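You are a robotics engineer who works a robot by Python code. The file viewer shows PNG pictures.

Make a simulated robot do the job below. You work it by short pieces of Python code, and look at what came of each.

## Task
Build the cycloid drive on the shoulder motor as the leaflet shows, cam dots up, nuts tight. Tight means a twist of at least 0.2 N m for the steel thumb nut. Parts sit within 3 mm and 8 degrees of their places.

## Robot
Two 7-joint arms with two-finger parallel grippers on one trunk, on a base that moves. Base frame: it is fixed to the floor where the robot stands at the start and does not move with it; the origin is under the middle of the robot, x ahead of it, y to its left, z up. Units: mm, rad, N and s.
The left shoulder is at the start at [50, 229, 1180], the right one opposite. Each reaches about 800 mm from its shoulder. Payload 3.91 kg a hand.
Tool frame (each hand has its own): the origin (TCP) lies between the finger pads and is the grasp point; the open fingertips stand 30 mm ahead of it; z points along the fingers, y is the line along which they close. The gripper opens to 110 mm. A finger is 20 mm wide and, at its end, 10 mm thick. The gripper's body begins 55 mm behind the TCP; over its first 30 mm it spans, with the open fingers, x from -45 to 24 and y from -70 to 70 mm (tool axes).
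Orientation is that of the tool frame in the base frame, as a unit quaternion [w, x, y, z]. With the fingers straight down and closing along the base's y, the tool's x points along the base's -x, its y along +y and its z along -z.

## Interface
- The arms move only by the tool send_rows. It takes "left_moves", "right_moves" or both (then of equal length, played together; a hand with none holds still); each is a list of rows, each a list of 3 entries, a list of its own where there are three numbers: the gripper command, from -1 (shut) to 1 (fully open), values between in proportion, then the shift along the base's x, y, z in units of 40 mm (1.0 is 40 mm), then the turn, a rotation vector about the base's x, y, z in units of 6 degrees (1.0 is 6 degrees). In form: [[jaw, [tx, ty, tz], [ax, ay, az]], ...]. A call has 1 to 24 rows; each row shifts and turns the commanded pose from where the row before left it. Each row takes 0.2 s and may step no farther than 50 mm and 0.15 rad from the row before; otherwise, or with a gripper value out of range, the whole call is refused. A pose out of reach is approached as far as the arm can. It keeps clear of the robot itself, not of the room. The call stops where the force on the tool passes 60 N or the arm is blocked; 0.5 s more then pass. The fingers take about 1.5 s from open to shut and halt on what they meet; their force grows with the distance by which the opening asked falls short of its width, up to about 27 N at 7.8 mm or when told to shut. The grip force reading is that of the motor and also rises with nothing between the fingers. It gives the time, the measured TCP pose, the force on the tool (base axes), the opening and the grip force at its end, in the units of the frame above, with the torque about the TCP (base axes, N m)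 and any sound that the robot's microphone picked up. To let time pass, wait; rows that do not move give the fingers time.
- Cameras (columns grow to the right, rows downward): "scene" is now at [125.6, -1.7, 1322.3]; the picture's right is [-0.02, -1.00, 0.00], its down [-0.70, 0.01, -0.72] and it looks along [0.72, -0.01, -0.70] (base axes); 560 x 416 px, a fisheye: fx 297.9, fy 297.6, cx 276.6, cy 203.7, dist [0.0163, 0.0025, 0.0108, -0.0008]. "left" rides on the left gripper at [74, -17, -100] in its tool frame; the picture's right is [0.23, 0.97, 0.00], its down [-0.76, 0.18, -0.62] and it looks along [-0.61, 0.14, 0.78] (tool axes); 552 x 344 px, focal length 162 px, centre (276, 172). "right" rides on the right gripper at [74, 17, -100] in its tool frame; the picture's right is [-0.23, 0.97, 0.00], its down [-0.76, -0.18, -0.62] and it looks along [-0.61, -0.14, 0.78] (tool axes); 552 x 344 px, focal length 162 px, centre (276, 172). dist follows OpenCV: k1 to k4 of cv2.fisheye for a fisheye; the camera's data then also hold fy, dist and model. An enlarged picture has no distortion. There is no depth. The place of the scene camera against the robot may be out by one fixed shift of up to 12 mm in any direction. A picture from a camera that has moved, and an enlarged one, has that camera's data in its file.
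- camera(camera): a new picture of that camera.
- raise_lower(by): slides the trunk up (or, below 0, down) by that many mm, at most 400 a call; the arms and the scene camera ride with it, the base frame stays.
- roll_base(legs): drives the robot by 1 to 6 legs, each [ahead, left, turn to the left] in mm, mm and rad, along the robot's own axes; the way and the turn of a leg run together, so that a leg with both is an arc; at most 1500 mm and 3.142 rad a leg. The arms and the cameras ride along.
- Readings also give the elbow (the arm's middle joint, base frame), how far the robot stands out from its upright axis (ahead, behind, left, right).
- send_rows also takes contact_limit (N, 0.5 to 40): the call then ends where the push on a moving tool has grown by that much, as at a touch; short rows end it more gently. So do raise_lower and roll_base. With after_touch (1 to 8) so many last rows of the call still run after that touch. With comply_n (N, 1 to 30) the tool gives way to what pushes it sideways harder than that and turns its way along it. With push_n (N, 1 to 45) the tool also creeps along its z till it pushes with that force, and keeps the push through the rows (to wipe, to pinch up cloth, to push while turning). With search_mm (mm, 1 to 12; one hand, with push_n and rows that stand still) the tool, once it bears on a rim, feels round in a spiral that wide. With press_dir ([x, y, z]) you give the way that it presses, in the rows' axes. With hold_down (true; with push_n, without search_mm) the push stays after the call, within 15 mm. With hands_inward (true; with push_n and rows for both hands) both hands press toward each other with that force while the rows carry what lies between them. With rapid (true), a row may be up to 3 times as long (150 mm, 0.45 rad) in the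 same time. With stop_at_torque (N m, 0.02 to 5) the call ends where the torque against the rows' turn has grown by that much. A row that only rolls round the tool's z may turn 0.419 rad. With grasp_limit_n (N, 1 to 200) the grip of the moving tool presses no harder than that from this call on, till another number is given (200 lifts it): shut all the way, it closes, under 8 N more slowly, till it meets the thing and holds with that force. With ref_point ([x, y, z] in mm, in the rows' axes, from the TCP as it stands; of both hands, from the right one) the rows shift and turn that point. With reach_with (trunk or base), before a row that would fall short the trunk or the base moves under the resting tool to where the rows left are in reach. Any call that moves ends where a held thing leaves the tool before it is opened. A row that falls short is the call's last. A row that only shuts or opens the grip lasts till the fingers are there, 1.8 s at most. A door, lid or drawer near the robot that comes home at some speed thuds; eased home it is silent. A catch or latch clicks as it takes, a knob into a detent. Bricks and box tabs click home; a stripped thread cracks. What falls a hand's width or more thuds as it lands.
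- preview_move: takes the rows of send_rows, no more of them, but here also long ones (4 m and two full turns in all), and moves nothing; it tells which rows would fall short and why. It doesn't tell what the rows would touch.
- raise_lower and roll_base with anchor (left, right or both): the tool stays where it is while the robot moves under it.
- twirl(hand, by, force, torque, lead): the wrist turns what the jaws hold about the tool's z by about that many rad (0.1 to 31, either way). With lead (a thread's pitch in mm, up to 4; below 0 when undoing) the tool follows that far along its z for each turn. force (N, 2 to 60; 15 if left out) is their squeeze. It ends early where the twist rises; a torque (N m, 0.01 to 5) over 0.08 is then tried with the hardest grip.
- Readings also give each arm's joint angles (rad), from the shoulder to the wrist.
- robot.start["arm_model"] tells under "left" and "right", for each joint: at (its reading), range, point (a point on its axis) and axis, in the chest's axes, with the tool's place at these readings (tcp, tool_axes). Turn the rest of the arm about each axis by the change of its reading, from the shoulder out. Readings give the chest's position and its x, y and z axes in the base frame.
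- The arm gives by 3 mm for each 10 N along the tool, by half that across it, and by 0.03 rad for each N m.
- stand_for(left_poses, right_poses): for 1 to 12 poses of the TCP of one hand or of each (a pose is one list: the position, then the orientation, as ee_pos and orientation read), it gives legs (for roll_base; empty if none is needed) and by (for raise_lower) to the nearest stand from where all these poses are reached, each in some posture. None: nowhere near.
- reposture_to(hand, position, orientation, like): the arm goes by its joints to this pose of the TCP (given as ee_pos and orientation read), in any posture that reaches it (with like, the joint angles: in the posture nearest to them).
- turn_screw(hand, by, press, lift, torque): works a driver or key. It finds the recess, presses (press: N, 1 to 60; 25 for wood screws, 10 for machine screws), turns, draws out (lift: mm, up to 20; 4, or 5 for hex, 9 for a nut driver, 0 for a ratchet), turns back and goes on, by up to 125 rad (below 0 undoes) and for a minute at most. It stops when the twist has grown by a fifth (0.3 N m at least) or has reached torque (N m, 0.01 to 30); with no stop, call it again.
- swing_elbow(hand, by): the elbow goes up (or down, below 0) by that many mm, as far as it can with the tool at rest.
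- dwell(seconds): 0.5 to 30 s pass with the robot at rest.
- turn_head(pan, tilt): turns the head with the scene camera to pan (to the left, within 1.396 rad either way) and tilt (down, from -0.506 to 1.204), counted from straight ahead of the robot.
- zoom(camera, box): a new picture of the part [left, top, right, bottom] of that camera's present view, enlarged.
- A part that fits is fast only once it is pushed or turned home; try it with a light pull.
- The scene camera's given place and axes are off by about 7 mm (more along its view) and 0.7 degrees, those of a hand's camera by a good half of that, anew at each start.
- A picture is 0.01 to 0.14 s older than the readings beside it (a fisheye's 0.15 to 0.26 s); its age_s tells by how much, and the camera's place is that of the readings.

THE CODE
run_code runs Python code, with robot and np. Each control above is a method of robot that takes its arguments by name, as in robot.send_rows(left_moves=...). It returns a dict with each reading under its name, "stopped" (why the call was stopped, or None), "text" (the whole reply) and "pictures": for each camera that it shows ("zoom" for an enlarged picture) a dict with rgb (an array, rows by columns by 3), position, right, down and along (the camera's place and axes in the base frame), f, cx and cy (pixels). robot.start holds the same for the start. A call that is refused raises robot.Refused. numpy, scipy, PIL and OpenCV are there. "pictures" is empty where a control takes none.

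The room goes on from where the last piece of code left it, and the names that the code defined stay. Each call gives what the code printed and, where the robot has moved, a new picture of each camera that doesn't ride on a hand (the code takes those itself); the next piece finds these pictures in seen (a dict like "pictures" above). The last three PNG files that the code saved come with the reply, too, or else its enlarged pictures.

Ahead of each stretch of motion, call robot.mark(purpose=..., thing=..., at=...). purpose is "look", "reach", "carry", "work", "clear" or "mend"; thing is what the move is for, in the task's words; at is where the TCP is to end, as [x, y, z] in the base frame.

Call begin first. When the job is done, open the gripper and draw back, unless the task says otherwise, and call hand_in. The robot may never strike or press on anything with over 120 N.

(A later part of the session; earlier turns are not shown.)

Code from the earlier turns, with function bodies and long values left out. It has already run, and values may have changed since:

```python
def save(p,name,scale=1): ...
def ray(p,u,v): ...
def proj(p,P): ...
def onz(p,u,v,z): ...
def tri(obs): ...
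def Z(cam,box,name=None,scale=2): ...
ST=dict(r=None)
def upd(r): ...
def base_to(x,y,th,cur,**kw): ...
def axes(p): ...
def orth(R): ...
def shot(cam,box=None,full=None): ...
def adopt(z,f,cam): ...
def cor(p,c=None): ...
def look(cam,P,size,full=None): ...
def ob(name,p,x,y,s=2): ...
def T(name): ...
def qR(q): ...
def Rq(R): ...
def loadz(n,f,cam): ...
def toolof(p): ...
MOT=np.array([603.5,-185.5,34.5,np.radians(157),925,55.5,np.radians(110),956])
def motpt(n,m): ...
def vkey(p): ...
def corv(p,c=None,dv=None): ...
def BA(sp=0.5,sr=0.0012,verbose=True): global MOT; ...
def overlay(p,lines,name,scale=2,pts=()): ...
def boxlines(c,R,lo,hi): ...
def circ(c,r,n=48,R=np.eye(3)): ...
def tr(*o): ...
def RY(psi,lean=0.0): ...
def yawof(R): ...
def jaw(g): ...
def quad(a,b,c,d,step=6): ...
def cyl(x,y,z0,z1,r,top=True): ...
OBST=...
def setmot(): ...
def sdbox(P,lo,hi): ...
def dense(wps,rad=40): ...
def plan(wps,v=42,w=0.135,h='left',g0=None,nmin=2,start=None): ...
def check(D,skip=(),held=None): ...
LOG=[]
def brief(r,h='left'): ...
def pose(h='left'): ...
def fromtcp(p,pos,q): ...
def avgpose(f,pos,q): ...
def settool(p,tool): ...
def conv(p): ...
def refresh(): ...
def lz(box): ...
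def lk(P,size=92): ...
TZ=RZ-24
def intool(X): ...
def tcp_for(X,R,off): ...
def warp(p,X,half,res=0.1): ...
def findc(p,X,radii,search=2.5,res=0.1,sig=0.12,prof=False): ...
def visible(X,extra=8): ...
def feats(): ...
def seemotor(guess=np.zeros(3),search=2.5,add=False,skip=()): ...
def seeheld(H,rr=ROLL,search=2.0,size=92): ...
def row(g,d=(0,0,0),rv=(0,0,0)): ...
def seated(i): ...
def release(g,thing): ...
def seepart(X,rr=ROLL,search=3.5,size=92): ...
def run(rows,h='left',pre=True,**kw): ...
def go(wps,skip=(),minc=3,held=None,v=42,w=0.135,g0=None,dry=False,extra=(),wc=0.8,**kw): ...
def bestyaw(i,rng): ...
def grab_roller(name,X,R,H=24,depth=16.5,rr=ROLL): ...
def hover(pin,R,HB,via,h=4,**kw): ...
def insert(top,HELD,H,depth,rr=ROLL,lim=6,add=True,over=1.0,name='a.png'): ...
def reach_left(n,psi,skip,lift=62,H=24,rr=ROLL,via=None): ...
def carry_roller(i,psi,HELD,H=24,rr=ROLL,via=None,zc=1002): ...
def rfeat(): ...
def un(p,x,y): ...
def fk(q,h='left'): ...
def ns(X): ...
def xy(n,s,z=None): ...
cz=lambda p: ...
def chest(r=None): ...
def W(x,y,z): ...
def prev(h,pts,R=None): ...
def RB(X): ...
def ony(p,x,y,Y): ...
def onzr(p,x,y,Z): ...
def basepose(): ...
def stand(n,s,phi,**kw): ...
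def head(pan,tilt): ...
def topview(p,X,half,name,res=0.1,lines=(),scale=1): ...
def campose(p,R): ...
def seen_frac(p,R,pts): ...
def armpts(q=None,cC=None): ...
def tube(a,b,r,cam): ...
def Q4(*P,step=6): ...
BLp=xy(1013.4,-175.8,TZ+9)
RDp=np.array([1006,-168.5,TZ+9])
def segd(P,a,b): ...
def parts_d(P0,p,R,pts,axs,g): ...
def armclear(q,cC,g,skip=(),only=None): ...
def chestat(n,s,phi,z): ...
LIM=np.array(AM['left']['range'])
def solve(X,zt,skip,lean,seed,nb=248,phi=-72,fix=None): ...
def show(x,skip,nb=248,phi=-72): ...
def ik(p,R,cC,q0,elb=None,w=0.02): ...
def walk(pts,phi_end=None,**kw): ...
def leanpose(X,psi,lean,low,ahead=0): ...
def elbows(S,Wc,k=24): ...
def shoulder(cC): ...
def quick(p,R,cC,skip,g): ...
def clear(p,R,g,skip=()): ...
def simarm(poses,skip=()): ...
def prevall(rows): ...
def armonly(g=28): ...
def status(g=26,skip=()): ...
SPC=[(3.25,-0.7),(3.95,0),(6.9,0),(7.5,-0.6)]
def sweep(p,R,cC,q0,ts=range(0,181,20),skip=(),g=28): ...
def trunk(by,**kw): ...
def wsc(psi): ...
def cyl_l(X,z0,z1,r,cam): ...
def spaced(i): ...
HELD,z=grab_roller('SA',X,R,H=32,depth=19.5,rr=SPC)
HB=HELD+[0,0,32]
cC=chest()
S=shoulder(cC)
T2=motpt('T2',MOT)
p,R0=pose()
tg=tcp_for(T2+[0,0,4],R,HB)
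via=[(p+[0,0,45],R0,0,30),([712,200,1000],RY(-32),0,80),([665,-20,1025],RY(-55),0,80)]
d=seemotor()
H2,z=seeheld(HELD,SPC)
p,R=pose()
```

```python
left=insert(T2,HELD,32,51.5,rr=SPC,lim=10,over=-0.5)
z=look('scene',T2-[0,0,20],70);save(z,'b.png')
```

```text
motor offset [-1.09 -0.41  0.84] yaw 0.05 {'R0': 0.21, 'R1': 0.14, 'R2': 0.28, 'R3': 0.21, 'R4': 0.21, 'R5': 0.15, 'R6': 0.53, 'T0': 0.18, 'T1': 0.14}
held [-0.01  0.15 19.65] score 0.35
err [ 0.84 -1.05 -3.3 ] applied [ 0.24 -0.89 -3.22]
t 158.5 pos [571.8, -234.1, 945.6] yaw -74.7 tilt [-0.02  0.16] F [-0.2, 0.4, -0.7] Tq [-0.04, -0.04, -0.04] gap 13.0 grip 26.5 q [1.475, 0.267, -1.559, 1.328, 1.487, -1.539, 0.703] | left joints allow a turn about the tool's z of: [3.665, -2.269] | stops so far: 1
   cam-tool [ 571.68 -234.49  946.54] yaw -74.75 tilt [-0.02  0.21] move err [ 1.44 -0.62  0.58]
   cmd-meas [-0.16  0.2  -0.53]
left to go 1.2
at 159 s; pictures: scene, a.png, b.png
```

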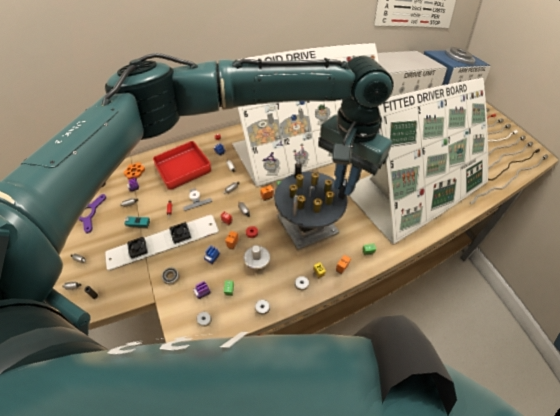

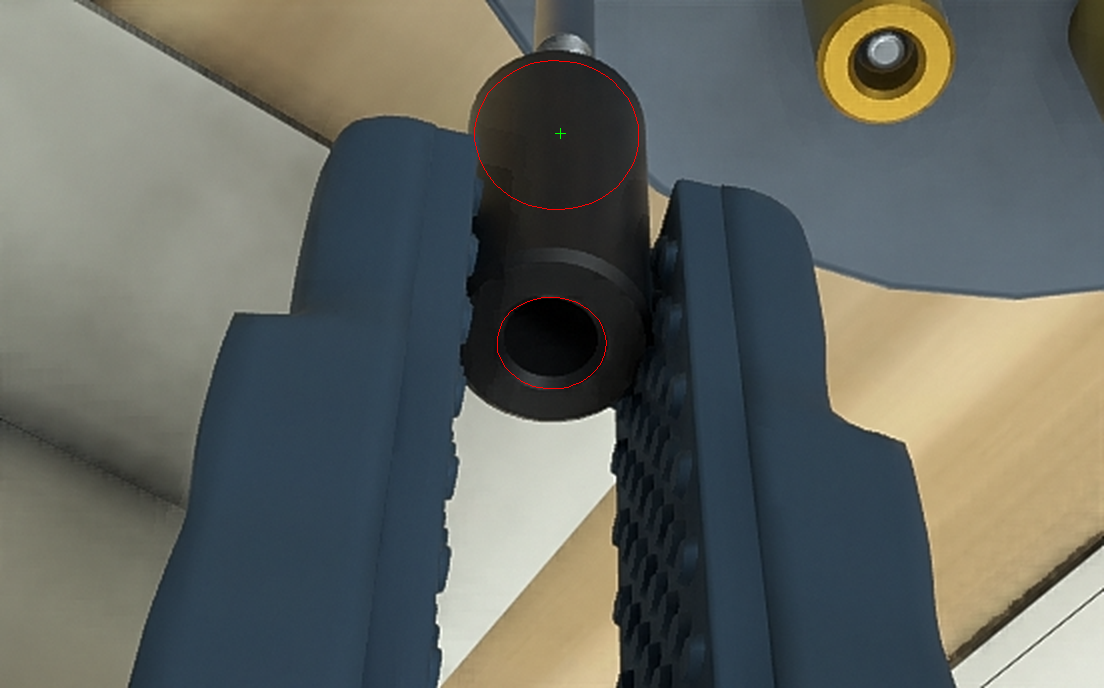

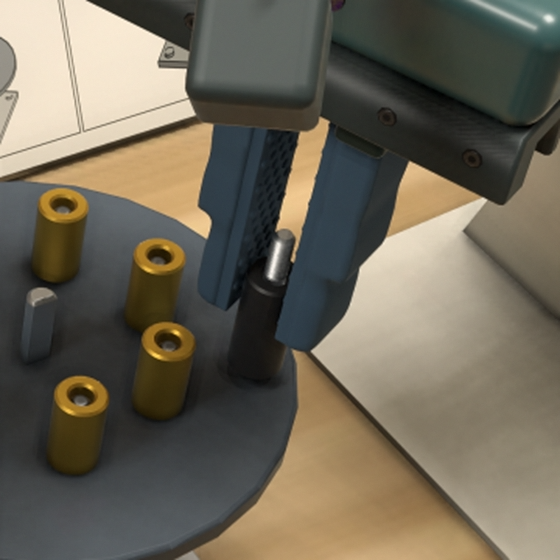

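```python
release(22,'spacer');spaced(2)
d=seemotor()
SH=np.array([MOT[0],MOT[1],917.0])
zs=lk(SH+d,92);shaft4=zs
topview(zs,SH+d,8,'a.png',res=0.02,lines=[circ(SH+d,4.0)])
overlay(cor(zs),[],'b.png')
```

```text
t 159.1 pos [571.8, -234.1, 945.6] yaw -74.7 tilt [-0.02  0.16] F [-0.2, -0.7, 0.2] Tq [-0.04, 0.01, 0.01] gap 22.4 grip 0.0 q [1.475, 0.267, -1.559, 1.328, 1.487, -1.539, 0.703] | left_mean force: [0.33, -0.17, -0.17] | left joints allow a turn about the tool's z of: [3.665, -2.269] | stops so far: 1
   cam-tool [ 571.66 -234.5   946.54] yaw -74.75 tilt [-0.02  0.21] move err [-0.01 -0.   -0.  ]
   cmd-meas [-0.11  0.14 -0.37]
motor offset [-0.43 -0.24  0.69] yaw 0.08 {'R0': 0.24, 'R1': 0.22, 'R2': 0.28, 'R3': 0.17, 'R4': 0.21, 'R5': 0.21, 'R6': 0.46, 'T0': 0.11, 'T1': 0.34, 'T2': 0.1}
at 159 s; pictures: scene, a.png, b.png
```

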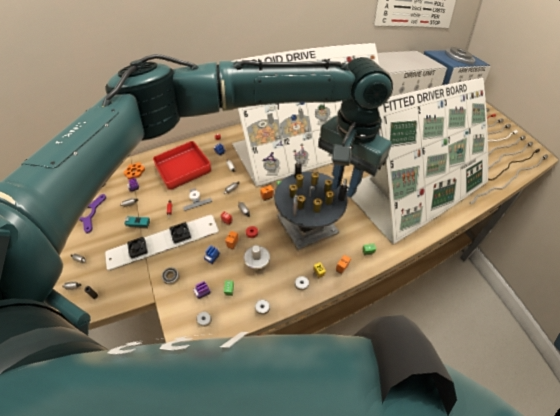

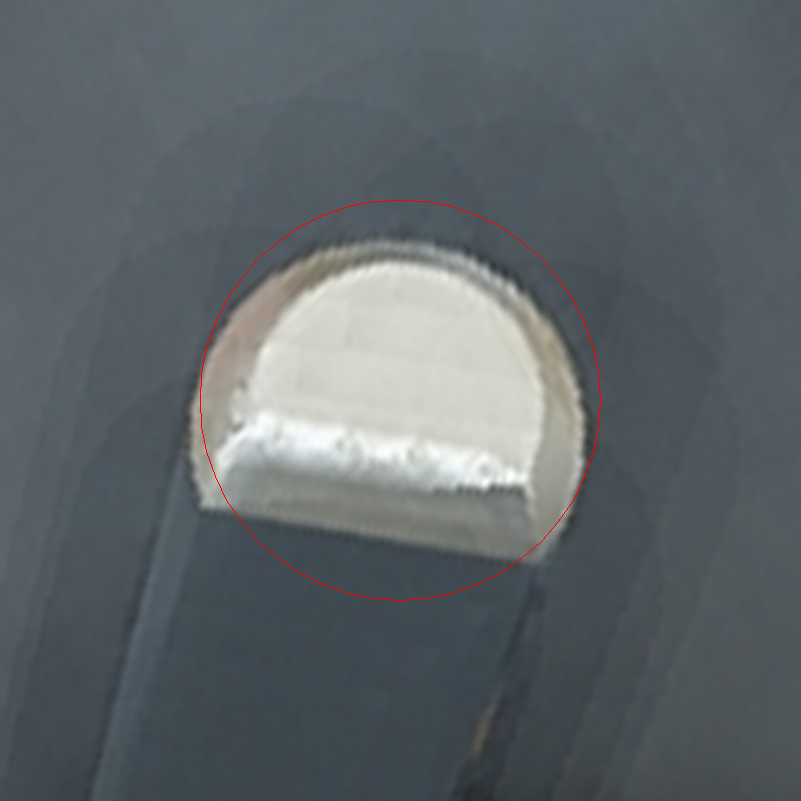

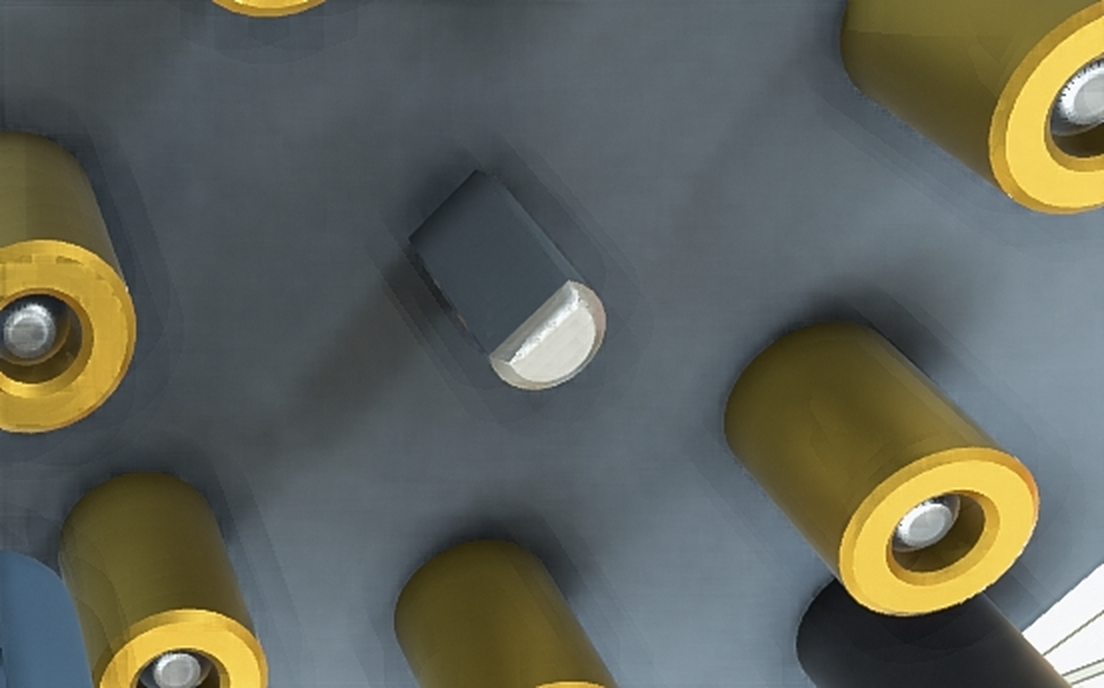

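```python
SBx=np.array([698.5,281.3,831.6]);p,R0=pose();R=RY(-15)
tg=SBx+[0,0,19.6+27]
wps=[(p+[0,0,55],R0,22,22),([665,-40,1005],RY(-55),26,80),([712,190,940],RY(-25),30,60),(tg+[0,0,15],R,30,15),(tg,R,30)]
go(wps,skip=('T2','sp2'),dry=True,g0=22)
robot.mark(purpose='reach',thing='spacer',at=[float(x) for x in SBx+[0,0,19.6]])
go(wps,skip=('T2','sp2'),g0=22)
Y,z=seepart(SBx,SPC)
overlay(cor(z),[circ(Y,3.95),circ(Y,7.5)],'a.png')
```

```text
17 rows; clear [(5.8, 'roll5', 'tip', (572.0, -234.0, 946.0)), (9.1, 'roll6', 'tip', (572.0, -234.0, 946.0)), (17.6, 'SB', 'tip', (698.0, 281.0, 878.0)), (22.7, 'plate', 'tip', (572.0, -234.0, 946.0))]
every row is in reach
17 rows; clear [(5.8, 'roll5', 'tip', (572.0, -234.0, 946.0)), (9.1, 'roll6', 'tip', (572.0, -234.0, 946.0)), (17.6, 'SB', 'tip', (698.0, 281.0, 878.0)), (22.7, 'plate', 'tip', (572.0, -234.0, 946.0))]
t 163.6 pos [695.5, 280.4, 878.6] yaw -15.3 tilt [0.02 0.11] F [-0.5, 0.1, -1.5] Tq [0.0, 0.02, 0.02] gap 29.8 grip 0.2 q [1.307, 2.105, -1.873, 2.367, 1.267, -1.11, 0.991] | left joints allow a turn about the tool's z of: [4.014, -2.094] | stops so far: 1
   cam-tool [695.69 280.29 878.51] yaw -15.30 tilt [0.09 0.05] move err [-2.9  -0.9   0.02]
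   cmd-meas [ 1.95  0.73 -0.27]
part [698.66 281.14 831.6 ] off [ 0.16 -0.16  0.  ] score 0.37
at 164 s; pictures: scene, a.png
```

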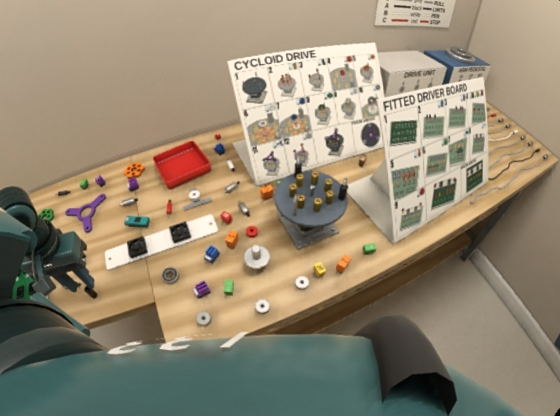

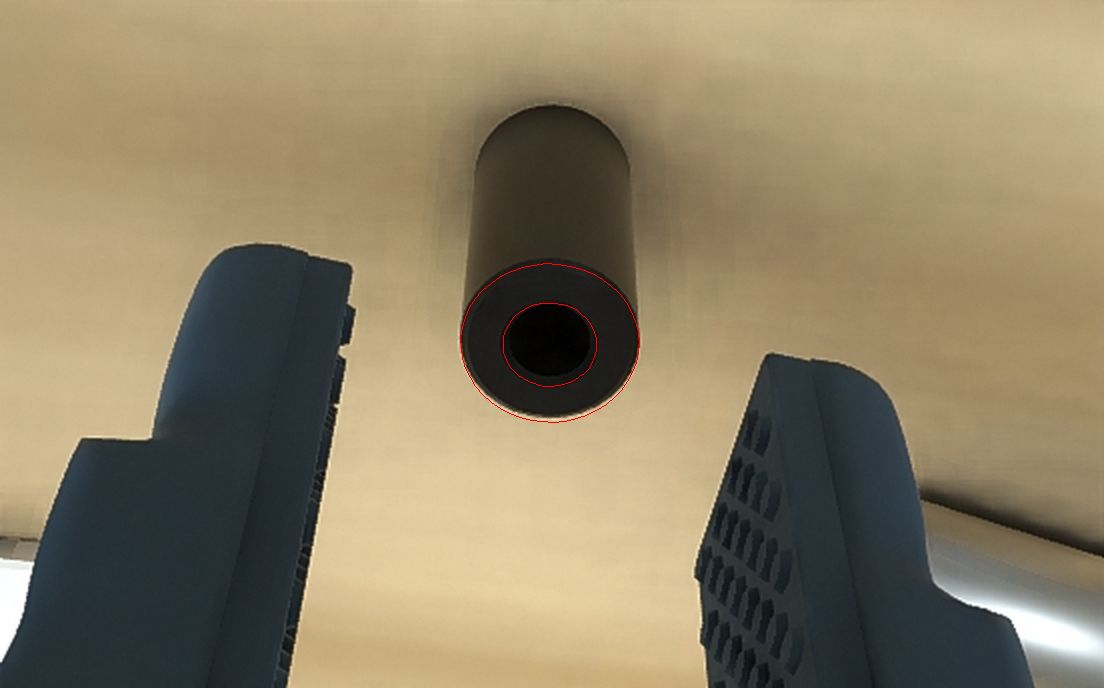

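```python
HELD,z=grab_roller('SB',Y,RY(-15),H=32,depth=19.5,rr=SPC)
HB=HELD+[0,0,32]
p,R=pose();overlay(cor(z),[circ(p+R@HELD,3.95),circ(p+R@HB,7.5)],'a.png')
T0=motpt('T0',MOT)
for yw in(-30,-50,-70,-90):
    R=RY(yw);tg=tcp_for(T0+[0,0,4],R,HB);lo=tg-[0,0,55.5]
    print(yw,tg,clear(tg,R,14,('T0',)),clear(lo,R,22,('T0',)))
```

```text
3 rows; clear []
t 164.9 pos [699.7, 281.0, 849.4] yaw -14.8 tilt [-0.14 -0.21] F [-0.8, 0.1, 0.9] Tq [-0.02, -0.02, -0.04] gap 13.4 grip 27.0 q [1.288, 2.042, -1.958, 2.309, 1.206, -1.018, 1.031] | left joints allow a turn about the tool's z of: [4.189, -2.094] | stops so far: 1
   cam-tool [700.15 281.26 849.76] yaw -14.78 tilt [-0.11 -0.18] move err [ 2.46  0.48 -1.48]
   cmd-meas [-0.36  0.17  0.85]
held [ 0.38  0.22 18.16] score 0.32
-30 [ 589.4  -133.3   998.54] [(51.8, 'roll1', 'tip'), (54.8, 'roll0', 'tip'), (60.8, 'roll2', 'tip')] [(2.1, 'roll1', 'tip'), (14.0, 'roll0', 'tip'), (19.5, 'plate', 'tip')]
-50 [ 589.26 -133.35  998.54] [(52.1, 'roll1', 'tip'), (54.3, 'roll0', 'tip'), (59.4, 'roll2', 'tip')] [(6.9, 'roll1', 'tip'), (13.0, 'roll0', 'tip'), (19.5, 'plate', 'tip')]
-70 [ 589.1  -133.35  998.54] [(52.2, 'roll1', 'tip'), (55.1, 'roll0', 'tip'), (57.1, 'roll2', 'tip')] [(7.9, 'roll1', 'tip'), (17.7, 'roll0', 'tip'), (19.5, 'plate', 'tip')]
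-90 [ 588.96 -133.29  998.54] [(51.9, 'roll1', 'tip'), (56.3, 'roll2', 'tip'), (57.1, 'roll0', 'tip')] [(3.2, 'roll1', 'tip'), (18.8, 'roll2', 'tip'), (19.5, 'plate', 'tip')]
at 165 s; pictures: scene, a.png
```

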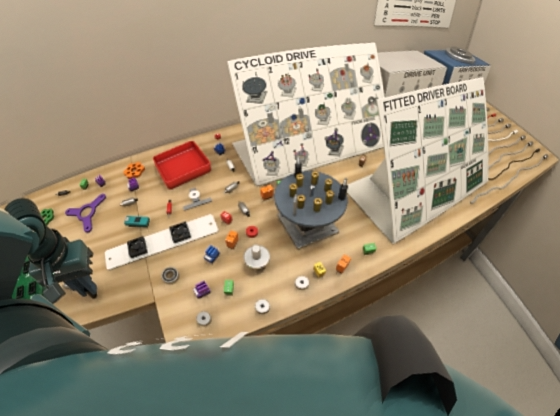

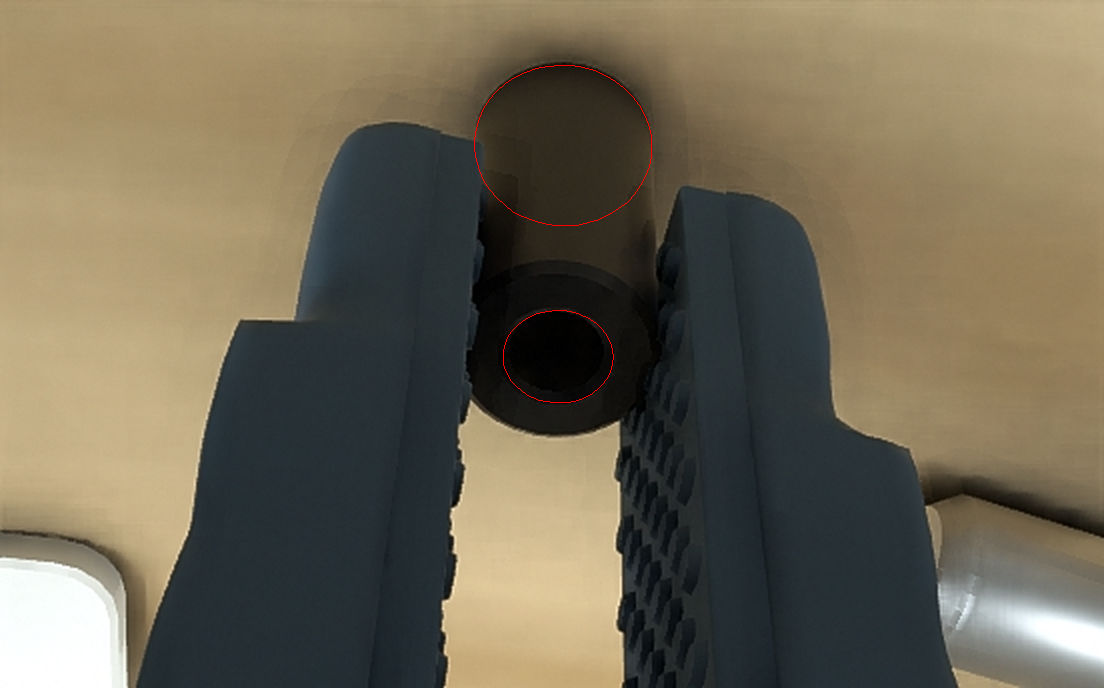

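```python
p,R0=pose();R=RY(-62);tg=tcp_for(T0+[0,0,4],R,HB)
via=[(p+[0,0,45],R0,0,30),([690,120,1000],RY(-35),0,80)]
go(via+[(tg+[0,0,22],R,0,14),(tg,R,0)],held=14,v=38,dry=True)
robot.mark(purpose='carry',thing='spacer',at=[float(x) for x in tg-[0,0,55]])
hover(T0,R,HB,via)
d=seemotor();H2,z=seeheld(HELD,SPC);p,R=pose();print('err',T0+d-(p+R@(H2+[0,0,32])))
overlay(cor(z),[circ(p+R@H2,3.95),circ(p+R@(H2+[0,0,32]),7.5)],'a.png',pts=[T0+d])
z=look('scene',T0,70);save(z,'b.png')
```

```text
16 rows; clear [(24.2, 'T0', 'tip', (589.0, -133.0, 999.0)), (52.3, 'roll1', 'tip', (589.0, -133.0, 999.0)), (54.6, 'roll0', 'tip', (589.0, -133.0, 999.0)), (84.8, 'roll2', 'tip', (601.0, -103.0, 1018.0))]
every row is in reach
16 rows; clear [(24.2, 'T0', 'tip', (589.0, -133.0, 999.0)), (52.3, 'roll1', 'tip', (589.0, -133.0, 999.0)), (54.6, 'roll0', 'tip', (589.0, -133.0, 999.0)), (84.8, 'roll2', 'tip', (601.0, -103.0, 1018.0))]
t 168.5 pos [589.8, -134.7, 998.3] yaw -61.8 tilt [ 0.14 -0.22] F [0.4, -0.5, 0.4] Tq [-0.01, 0.0, 0.01] gap 13.3 grip 27.0 q [1.541, 0.593, -1.477, 1.798, 1.56, -1.649, 1.07] | left joints allow a turn about the tool's z of: [4.014, -1.92] | stops so far: 1
   cam-tool [ 590.38 -134.5   999.5 ] yaw -61.84 tilt [ 0.06 -0.21] move err [ 0.93 -1.01  1.64]
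   cmd-meas [-0.9   0.82 -0.55]
motor offset [-0.59  0.11  0.81] yaw 0.17 {'R0': 0.14, 'R6': 0.34, 'T2': 0.04}
held [ 0.36  0.14 18.16] score 0.32
err [-1.79  1.5  -4.14]
at 169 s; pictures: scene, a.png, b.png
```

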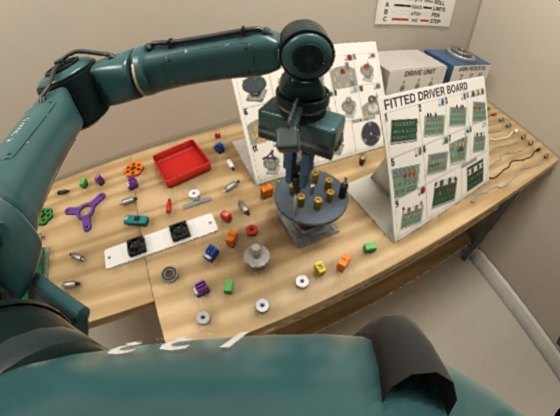

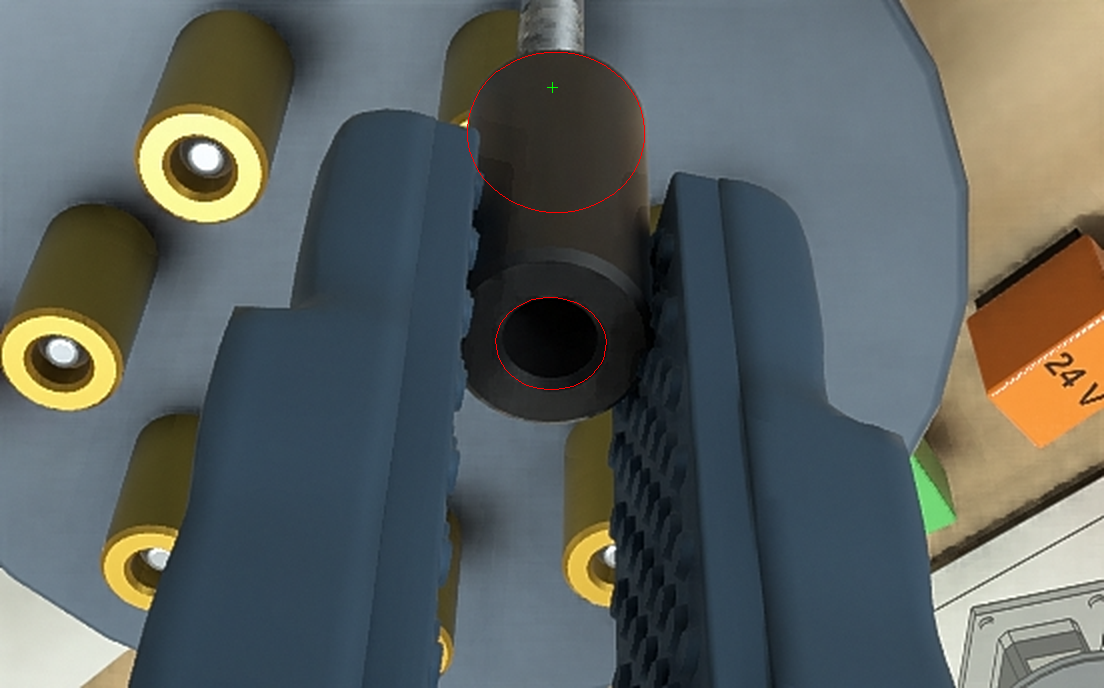

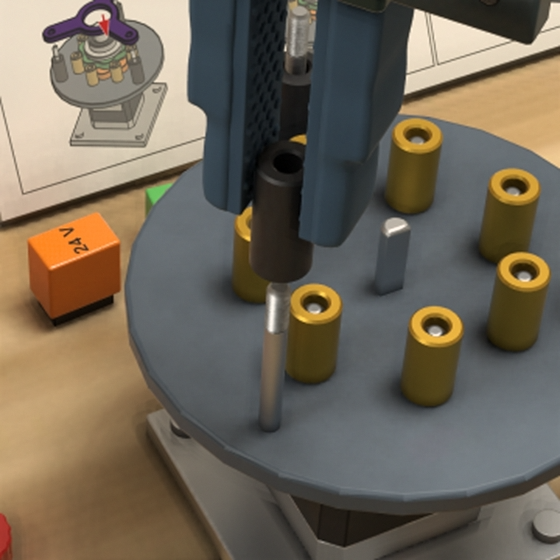

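```python
left=insert(T0,HELD,32,51.5,rr=SPC,lim=10,over=-0.5,add=False)
z=look('scene',T0-[0,0,20],70);save(z,'b.png')
```

```text
motor offset [-0.59  0.11  0.81] yaw 0.17 {'R0': 0.14, 'R6': 0.34, 'T2': 0.04}
held [ 0.38  0.11 18.16] score 0.32
err [-1.75  1.5  -4.14] applied [-1.31  1.09 -3.87]
t 171.3 pos [588.7, -133.9, 943.7] yaw -61.8 tilt [ 0.14 -0.22] F [2.3, -2.8, 1.3] Tq [-0.06, -0.05, -0.01] gap 13.3 grip 27.4 q [1.442, 0.593, -1.529, 1.799, 1.452, -1.562, 1.072] | left joints allow a turn about the tool's z of: [4.014, -1.92] | stops so far: 1
   cam-tool [ 588.85 -133.56  944.15] yaw -61.75 tilt [ 0.17 -0.27] move err [-0.22 -0.15 -0.48]
   cmd-meas [-0.68  0.98 -0.07]
left to go 0.3
at 171 s; pictures: scene, a.png, b.png
```

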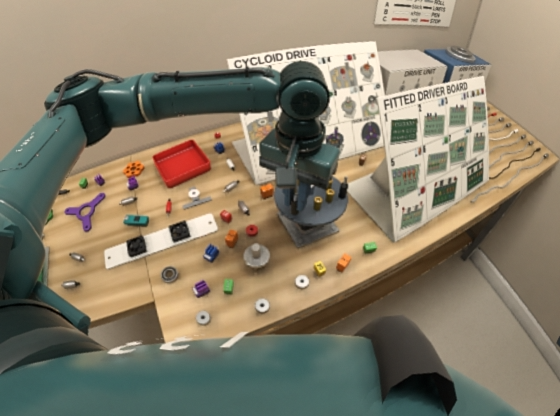

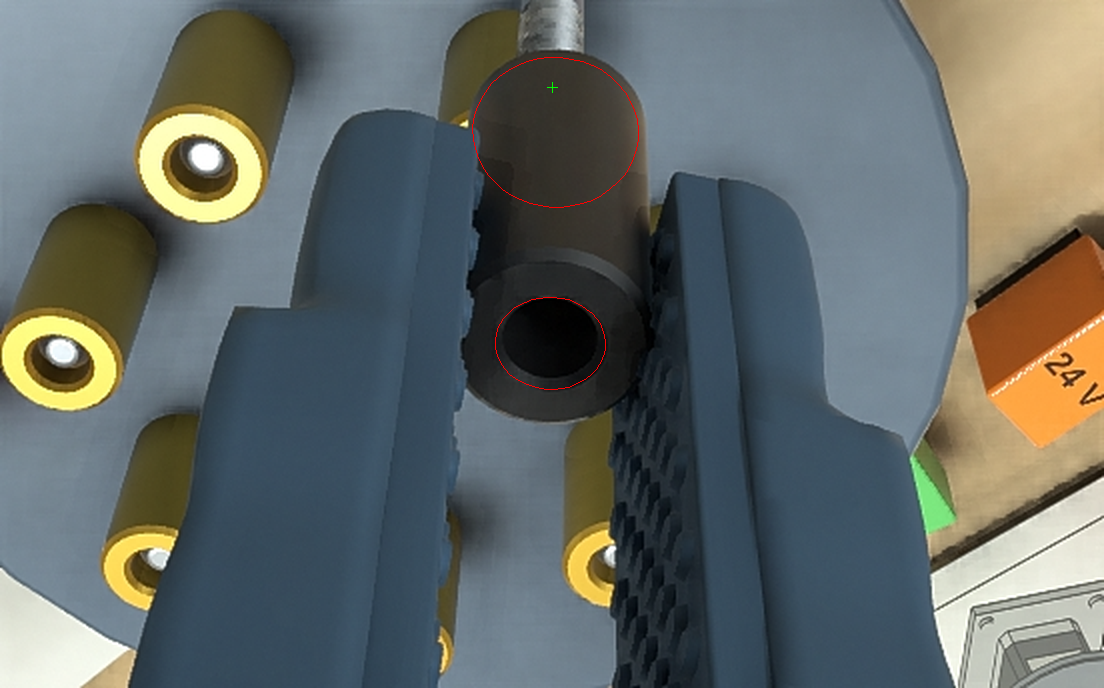

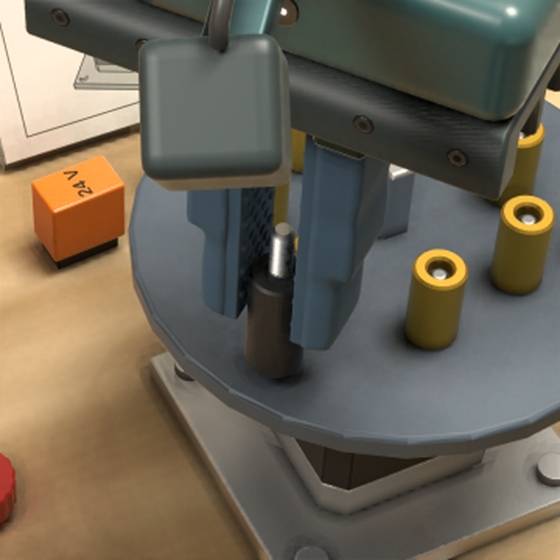

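```python
release(22,'spacer');spaced(0)
r=ST['r'];print([k for k in r if k!='pictures'])
seenz={}
for x in LOG:
    if 'stands out' in x: seenz[round(x['chest position'][2]/10)*10]=x['stands out']
for k in sorted(seenz): print(k,seenz[k])
```

```text
t 172.3 pos [588.6, -133.8, 944.2] yaw -61.8 tilt [ 0.24 -0.27] F [0.7, 1.0, -0.7] Tq [-0.02, 0.01, 0.01] gap 22.2 grip 0.1 q [1.442, 0.593, -1.527, 1.798, 1.452, -1.564, 1.072] | left_mean force: [0.44, -0.45, -0.06] | left joints allow a turn about the tool's z of: [4.014, -1.92] | stops so far: 1
   cam-tool [ 588.76 -133.45  944.65] yaw -61.81 tilt [ 0.23 -0.29] move err [-0.09  0.11  0.5 ]
   cmd-meas [-0.41  0.6  -0.4 ]
['stopped', 'text', 'time_s', 'left_ee_pos', 'left_orientation', 'left_wrist_force', 'left_mean force', 'left_torque', 'left_finger_gap', 'left_grip_force', 'left_joint angles', 'left_elbow', 'right_ee_pos', 'right_orientation', 'right_wrist_force', 'right_mean force', 'right_torque', 'right_finger_gap', 'right_grip_force', 'right_joint angles', 'right_elbow', "left joints allow a turn about the tool's z of", 'trunk travel left (down, up)', 'robot x, y, heading', 'stands out', 'chest position', 'chest axes', 'head pan, tilt', 'stops so far']
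1060 [446.0, 295.0, 576.0, 591.0]
1110 [446.0, 295.0, 594.0, 590.0]
1120 [446.0, 295.0, 805.0, 590.0]
1170 [490.0, 295.0, 444.0, 591.0]
1180 [446.0, 295.0, 575.0, 591.0]
1210 [446.0, 295.0, 616.0, 590.0]
1220 [446.0, 295.0, 821.0, 590.0]
at 172 s; pictures: scene
```

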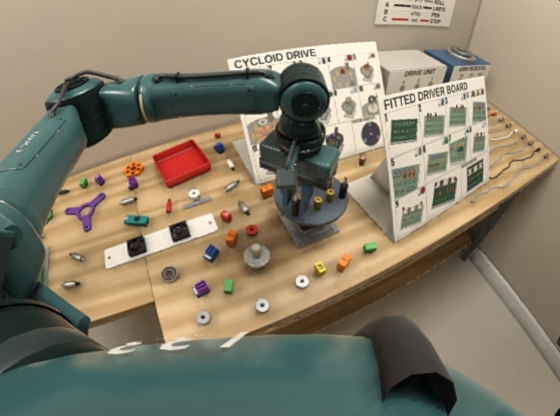

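```python
print(LIM.T);q0=np.array(ST['r']['left_joint angles'])
cA=chestat(222,100,-78,1173);print('shoulder',ns(shoulder(cA)))
print(RDp,BLp)
for nm,(p_,R_) in {'red0':leanpose(RDp,-10,0.01,TZ+1.5,10),'red8':leanpose(RDp,-10,8,TZ+1.5,10),'mot':(np.array([609,-190,924.]),RY(-76,8)),'orange':(np.array([1015,93,834.]),RY(-10))}.items():
    print(nm,p_,clear(p_,R_,30,('red','shaft')))
    sweep(p_,R_,cA,q0,ts=(0,30,60,90))
```

```text
[[-1.15 -0.4  -2.57  0.03 -2.86 -2.01 -3.  ]
 [ 2.97  2.57  2.57  2.51  2.86  2.01  3.  ]]
shoulder [ 456.39   98.7  1173.  ]
[1006.   -168.5   808.68] [ 968.69 -345.73  808.68]
red0 [1025.69 -171.97  831.18] [(-8.1, 'wall', 'body'), (46.3, 'tray', 'fing'), (56.0, 'cycfoot', 'tip')]
  t 0 d 610 [ 1.19  1.21 -2.51  0.25  2.85 -1.2   0.19] err 0.0 elbow [ 758.   55. 1113.] margin 0.01 fore 21
  t 30 d 610 [ 1.12  1.23 -2.18  0.25  2.58 -1.21  0.23] err 0.0 elbow [ 758.   60. 1111.] margin 0.22 fore 23
  t 60 d 610 [ 0.93  1.25 -1.5   0.25  2.06 -1.26  0.27] err 0.0 elbow [ 758.   67. 1105.] margin 0.22 fore 25
  t 90 d 610 [ 0.79  1.24 -0.98  0.25  1.67 -1.3   0.29] err 0.0 elbow [ 756.   69. 1098.] margin 0.22 fore 26
red8 [1021.49 -171.23  832.28] [(4.6, 'wall', 'body'), (44.5, 'tray', 'fing'), (46.4, 'cyc', 'wrist')]
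  t 0 d 581 [ 1.69  1.44 -2.56  0.76  2.2  -0.91  0.51] err 0.1 elbow [ 767.  111. 1163.] margin 0.01 fore 31
  t 30 d 581 [ 1.7   1.44 -2.56  0.76  2.2  -0.91  0.51] err 0.0 elbow [ 767.  111. 1163.] margin 0.01 fore 31
  t 60 d 581 [ 0.67  1.48 -1.25  0.76  1.88 -1.01  0.57] err 0.0 elbow [ 764.  130. 1141.] margin 0.73 fore 36
  t 90 d 581 [-0.04  1.32 -0.06  0.76  1.39 -1.21  0.59] err 0.0 elbow [ 754.  145. 1095.] margin 0.73 fore 40
mot [ 609. -190.  924.] [(-0.5, 'plate', 'tip'), (-0.5, 'roll6', 'fing'), (-0.2, 'roll3', 'fing')]
  t 0 d 237 [-0.4   2.56 -0.46  2.48  1.13 -0.25  1.52] err 0.1 elbow [ 655.   23. 1399.] margin 0.01 fore 142
  t 30 d 237 [-0.28  2.37 -0.45  2.48  1.28 -0.45  1.29] err 0.0 elbow [ 691.   70. 1375.] margin 0.04 fore 142
  t 60 d 237 [ 0.18  1.94 -0.66  2.48  1.3  -0.93  1.08] err 0.0 elbow [ 743.  162. 1275.] margin 0.04 fore 142
  t 90 d 237 [ 1.95  1.83 -2.18  2.48  1.21 -1.41  0.91] err 0.0 elbow [ 743.  215. 1139.] margin 0.04 fore 142
orange [1015.   93.  834.] [(25.6, 'tray', 'fing'), (47.5, 'wall', 'body')]
  t 0 d 573 [ 0.92  1.81 -2.28  0.84  2.85 -0.89 -0.18] err 0.0 elbow [ 744.  214. 1197.] margin 0.01 fore 176
  t 30 d 573 [ 1.25  1.88 -2.33  0.84  2.5  -0.95 -0.05] err 0.0 elbow [ 732.  241. 1186.] margin 0.24 fore 176
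  t 60 d 573 [ 1.67  2.02 -2.24  0.84  1.95 -1.12  0.1 ] err 0.0 elbow [ 711.  275. 1149.] margin 0.33 fore 176
  t 90 d 573 [ 2.03  2.14 -2.07  0.84  1.46 -1.33  0.13] err 0.0 elbow [ 693.  285. 1097.] margin 0.43 fore 176
at 172 s; pictures: none, as the robot has not moved
```

```python
p,R0=pose();mid=xy(850,110,985)
wps=[(p+[0,0,60],R0,22,25),(mid,RY(-15),32)]
go(wps,skip=('T0','sp0'),dry=True,g0=22)
robot.mark(purpose='reach',thing='red cam',at=[1006.,-168.5,832.])
go(wps,skip=('T0','sp0'),g0=22)
status(32)
walk([(221,115)],-78,anchor='left')
status(32)
r=head(0.95,0.8)
save(ST['f'],'a.png')
```

```text
10 rows; clear [(10.1, 'roll1', 'tip', (588.0, -133.0, 944.0)), (15.7, 'roll0', 'tip', (588.0, -133.0, 944.0)), (20.8, 'plate', 'tip', (588.0, -133.0, 944.0)), (26.1, 'roll2', 'tip', (588.0, -133.0, 952.0))]
every row is in reach
10 rows; clear [(10.1, 'roll1', 'tip', (588.0, -133.0, 944.0)), (15.7, 'roll0', 'tip', (588.0, -133.0, 944.0)), (20.8, 'plate', 'tip', (588.0, -133.0, 944.0)), (26.1, 'roll2', 'tip', (588.0, -133.0, 952.0))]
t 174.9 pos [857.1, -37.2, 983.1] yaw -15.4 tilt [-0.47 -0.05] F [0.1, 0.0, -0.8] Tq [0.0, 0.01, 0.01] gap 31.9 grip 0.0 q [1.513, 0.993, -1.47, 1.363, 1.539, -1.616, 1.044] | left joints allow a turn about the tool's z of: [4.014, -1.92] | stops so far: 1
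   cam-tool [857.31 -36.49 983.08] yaw -15.39 tilt [-0.48 -0.08] move err [ 0.67  0.28 -2.24]
   cmd-meas [-0.75  0.23  1.29]
   elbow [ 711.78  375.43 1158.1 ] chest [ 206.98  198.83 1168.3 ] tcp [851.01 109.97 983.08] [(86.0, 'cyc', 'body'), (122.9, 'tray', 'tip'), (152.0, 'bdrv', 'tip')]
   arm [(104, 'cyc', 'wrist'), (181, 'strut', 'wrist')]
base [221.08 112.47] phi -78.0 chest [ 218.64  110.73 1168.1 ] elbow [ 657.37  340.87 1195.5 ] tcp [852.14 108.66 982.47]
t 180.2 pos [858.4, -38.1, 981.8] yaw -15.4 tilt [-0.48 -0.17] F [-0.6, 0.2, -0.1] Tq [0.04, -0.01, 0.01] gap 31.9 grip 0.0 q [1.431, 2.265, -1.518, 1.85, 1.649, -1.492, 0.845] | stops so far: 1
   elbow [ 657.37  340.87 1195.5 ] chest [ 218.64  110.73 1168.1 ] tcp [852.14 108.66 982.47] [(84.4, 'cyc', 'body'), (123.5, 'tray', 'tip'), (151.6, 'bdrv', 'tip')]
   arm [(103, 'cyc', 'wrist'), (179, 'strut', 'wrist')]
at 182 s; pictures: scene, a.png
```

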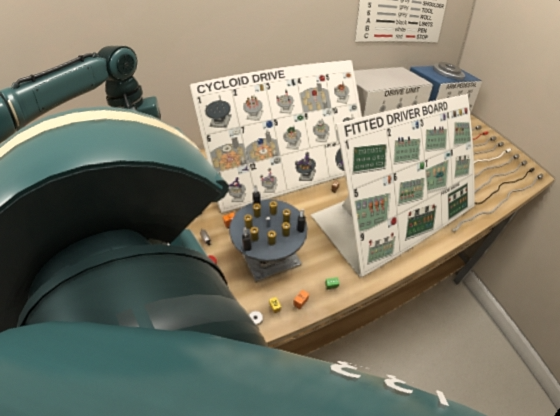

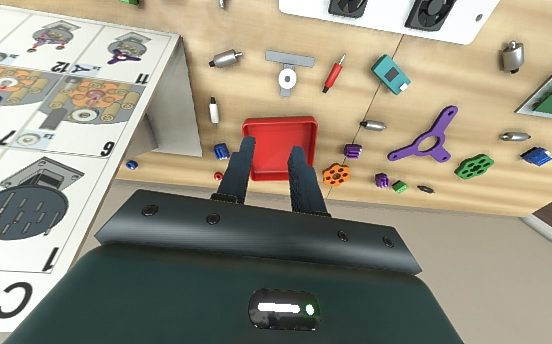

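```python
WSp=np.array([822,-16,812.]);ORp=np.array([1015,93,808.5])
pw1=lk(WSp,92);po1=lk(ORp,92);pr1=lk(RDp,92);pb1=lk(BLp,92)
topview(pw1,WSp,30,'a.png',res=0.07)
topview(po1,ORp,45,'b.png',res=0.1)
topview(pr1,RDp,20,'c.png',res=0.05)
```

```text
at 182 s; pictures: a.png, b.png, c.png
```

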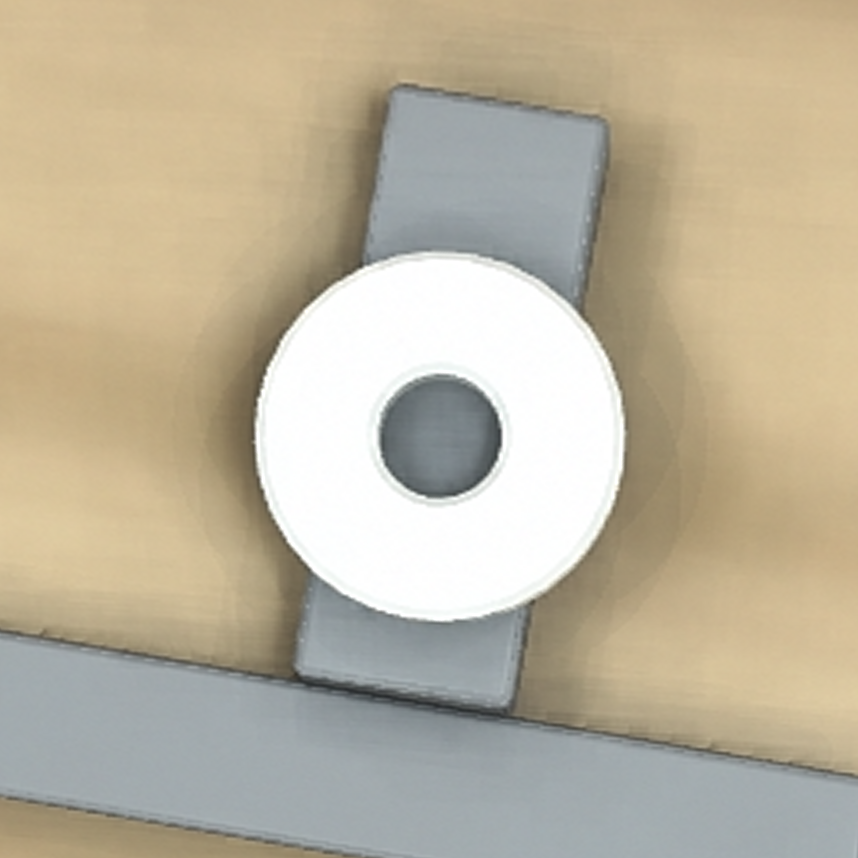

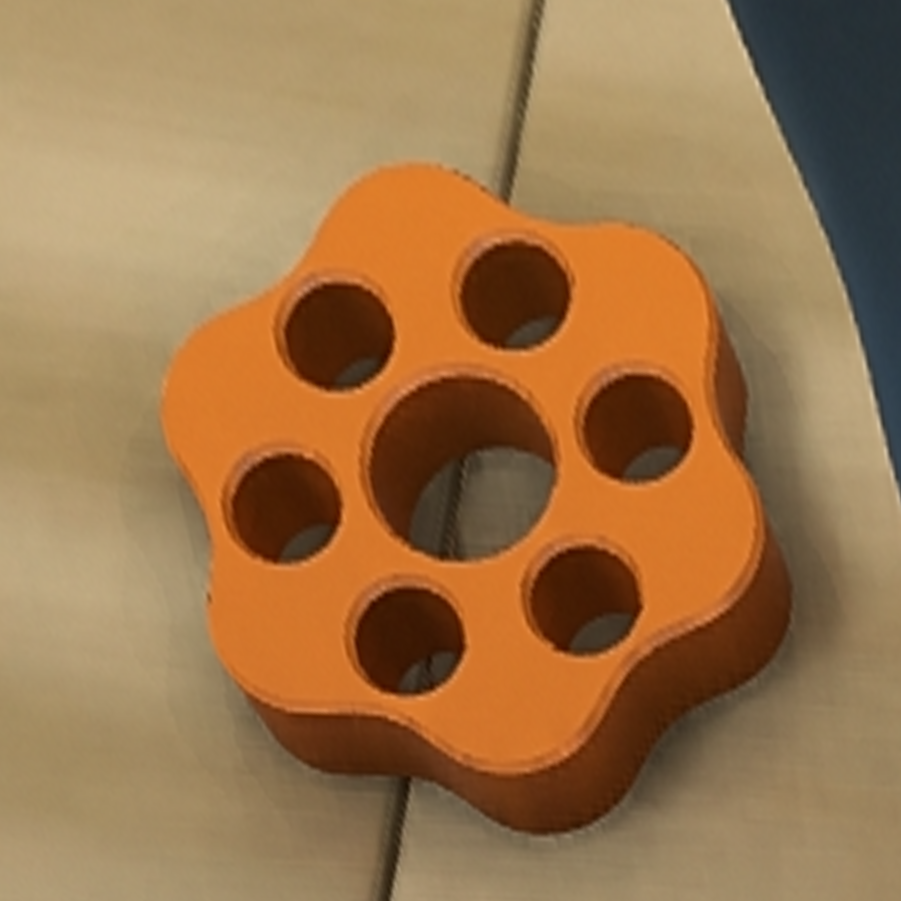

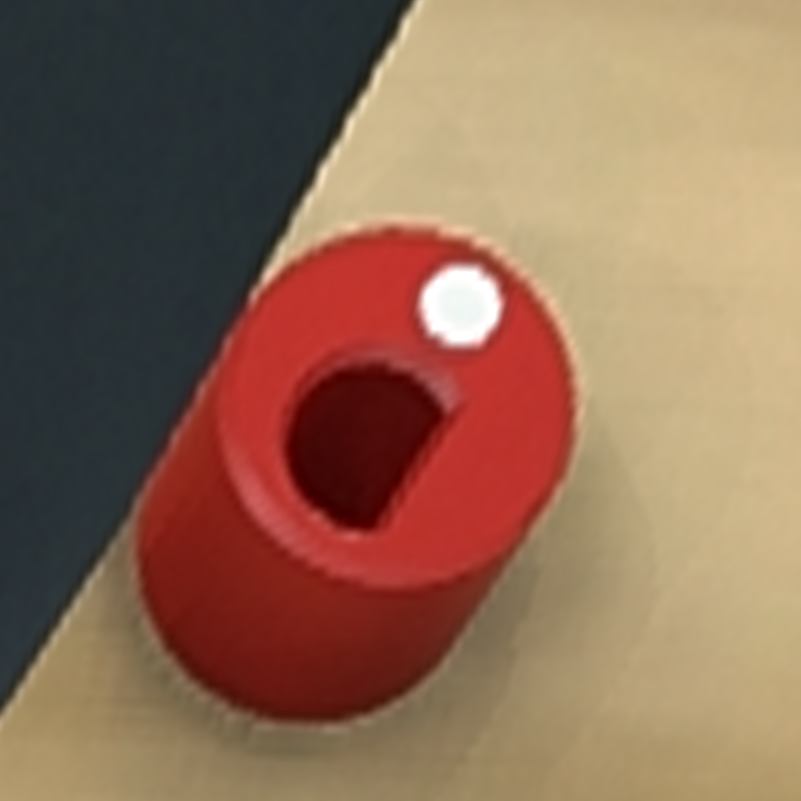

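```python
Rr=RY(-9.8,3);RC=np.array([1005.8,-168.5,808.7])
CAMoff=np.array([0,0,22.7])   # cam top centre in tool frame at the grasp
tgR=RC-Rr@CAMoff;print(tgR,ns(tgR))
hv=tgR-Rr[:,2]*26
wps=[(xy(1000,75,925),Rr,32,50),(hv+[0,0,14],Rr,32,14),(hv,Rr,32)]
go(wps,skip=('red',),dry=True,g0=32)
print(clear(tgR,Rr,32,('red',)))
sweep(tgR,Rr,chest(),np.array(ST['r']['left_joint angles']),ts=(0,30,60,90))
# wall check from the hand picture
f=cor(ST['f']);W=np.array([xy(1077,s,TZ) for s in np.linspace(-250,500,20)]);W2=np.array([xy(1064,s,TZ) for s in np.linspace(-250,500,20)])
z=lk(xy(1050,0,TZ),120);overlay(cor(z),[W,(W2,(0,0,255))],'a.png')
```

```text
[1004.63 -168.3   831.37] [1018.62    5.16  831.37]
8 rows; clear [(15.6, 'cyc', 'cam', (1002.0, -148.0, 886.0)), (17.7, 'wall', 'body', (1003.0, -168.0, 864.0)), (36.1, 'tray', 'tip', (1002.0, -143.0, 890.0)), (41.7, 'cycfoot', 'tip', (1003.0, -168.0, 857.0))]
every row is in reach
[(16.3, 'wall', 'body'), (36.1, 'cycfoot', 'tip'), (40.1, 'tray', 'fing')]
  t 0 d 585 [ 1.68  1.4  -2.56  0.72  2.29 -1.    0.48] err 0.1 elbow [ 763.  111. 1158.] margin 0.01 fore 31
  t 30 d 585 [ 1.68  1.4  -2.56  0.72  2.29 -1.    0.48] err 0.0 elbow [ 763.  111. 1158.] margin 0.01 fore 31
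  t 60 d 585 [ 0.94  1.46 -1.52  0.72  1.95 -1.1   0.55] err 0.0 elbow [ 761.  131. 1137.] margin 0.69 fore 36
  t 90 d 585 [ 0.13  1.33 -0.23  0.72  1.45 -1.29  0.57] err 0.0 elbow [ 752.  145. 1093.] margin 0.69 fore 40
at 182 s; pictures: scene, a.png
```

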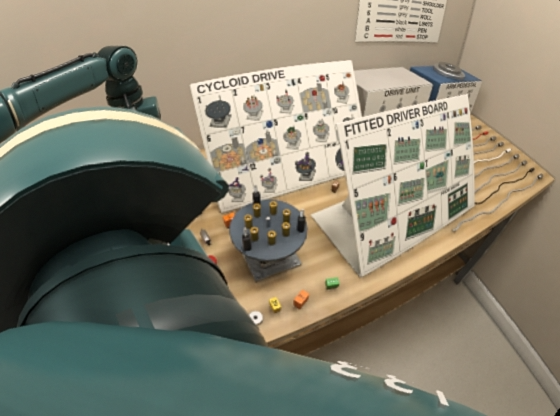

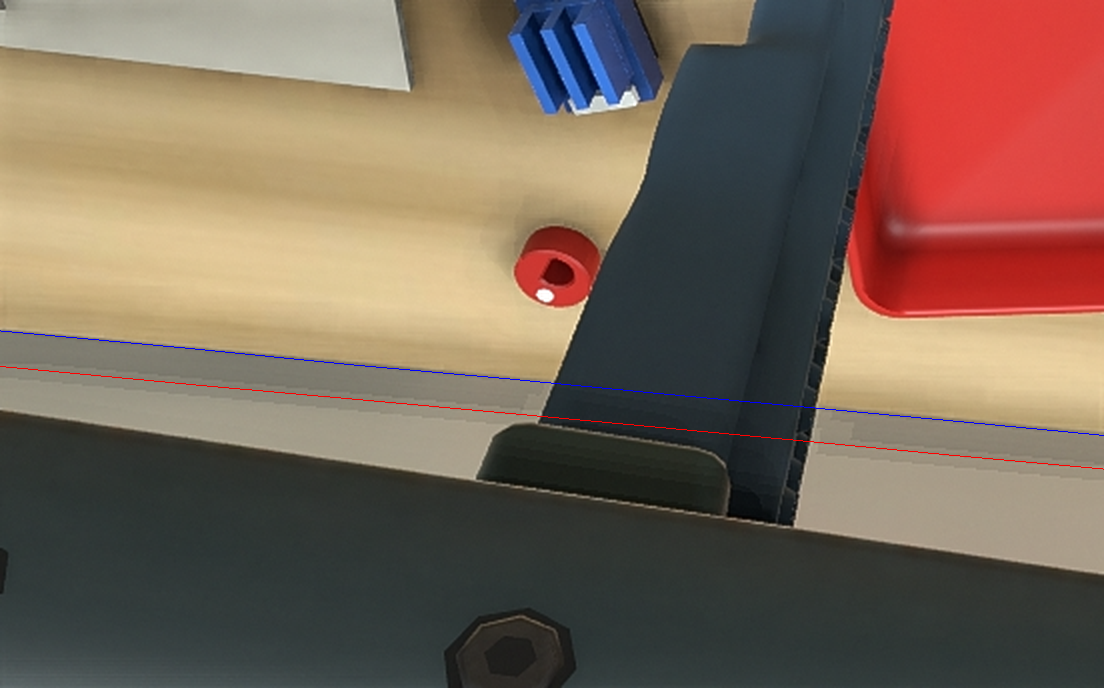

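```python
go(wps,skip=('red',),g0=32,v=34)
status(32,('red',))
Y,z=seepart(RC,[9.0],search=3)
pr2=z
topview(z,Y,12,'a.png',res=0.03,lines=[circ(Y,9)])
save(ST['f'],'b.png')
```

```text
9 rows; clear [(15.6, 'cyc', 'cam', (1002.0, -148.0, 886.0)), (17.7, 'wall', 'body', (1003.0, -168.0, 864.0)), (36.1, 'tray', 'tip', (1002.0, -143.0, 890.0)), (41.7, 'cycfoot', 'tip', (1003.0, -168.0, 857.0))]
t 183.8 pos [1002.3, -167.0, 857.1] yaw -9.6 tilt [ 2.95 -0.48] F [0.0, -0.1, 0.0] Tq [0.0, -0.01, 0.0] gap 31.9 grip 0.0 q [1.316, 1.524, -1.847, 0.82, 1.911, -1.14, 0.597] | left joints allow a turn about the tool's z of: [3.491, -2.269] | stops so far: 1
   cam-tool [1002.39 -166.79  858.73] yaw -9.67 tilt [ 2.95 -0.5 ] move err [-0.72  1.2   1.26]
   cmd-meas [ 0.66 -0.91 -1.  ]
   elbow [ 760.98  145.85 1152.7 ] chest [ 218.31  110.88 1168.1 ] tcp [1016.15    6.26  858.73] [(19.6, 'wall', 'body'), (26.6, 'cyc', 'cam'), (40.7, 'cycfoot', 'tip')]
   arm [(31, 'wall', 'wrist'), (35, 'cyc', 'fore')]
part [1005.74 -167.48  808.7 ] off [-0.06  1.02  0.  ] score 0.39
at 184 s; pictures: scene, a.png, b.png
```

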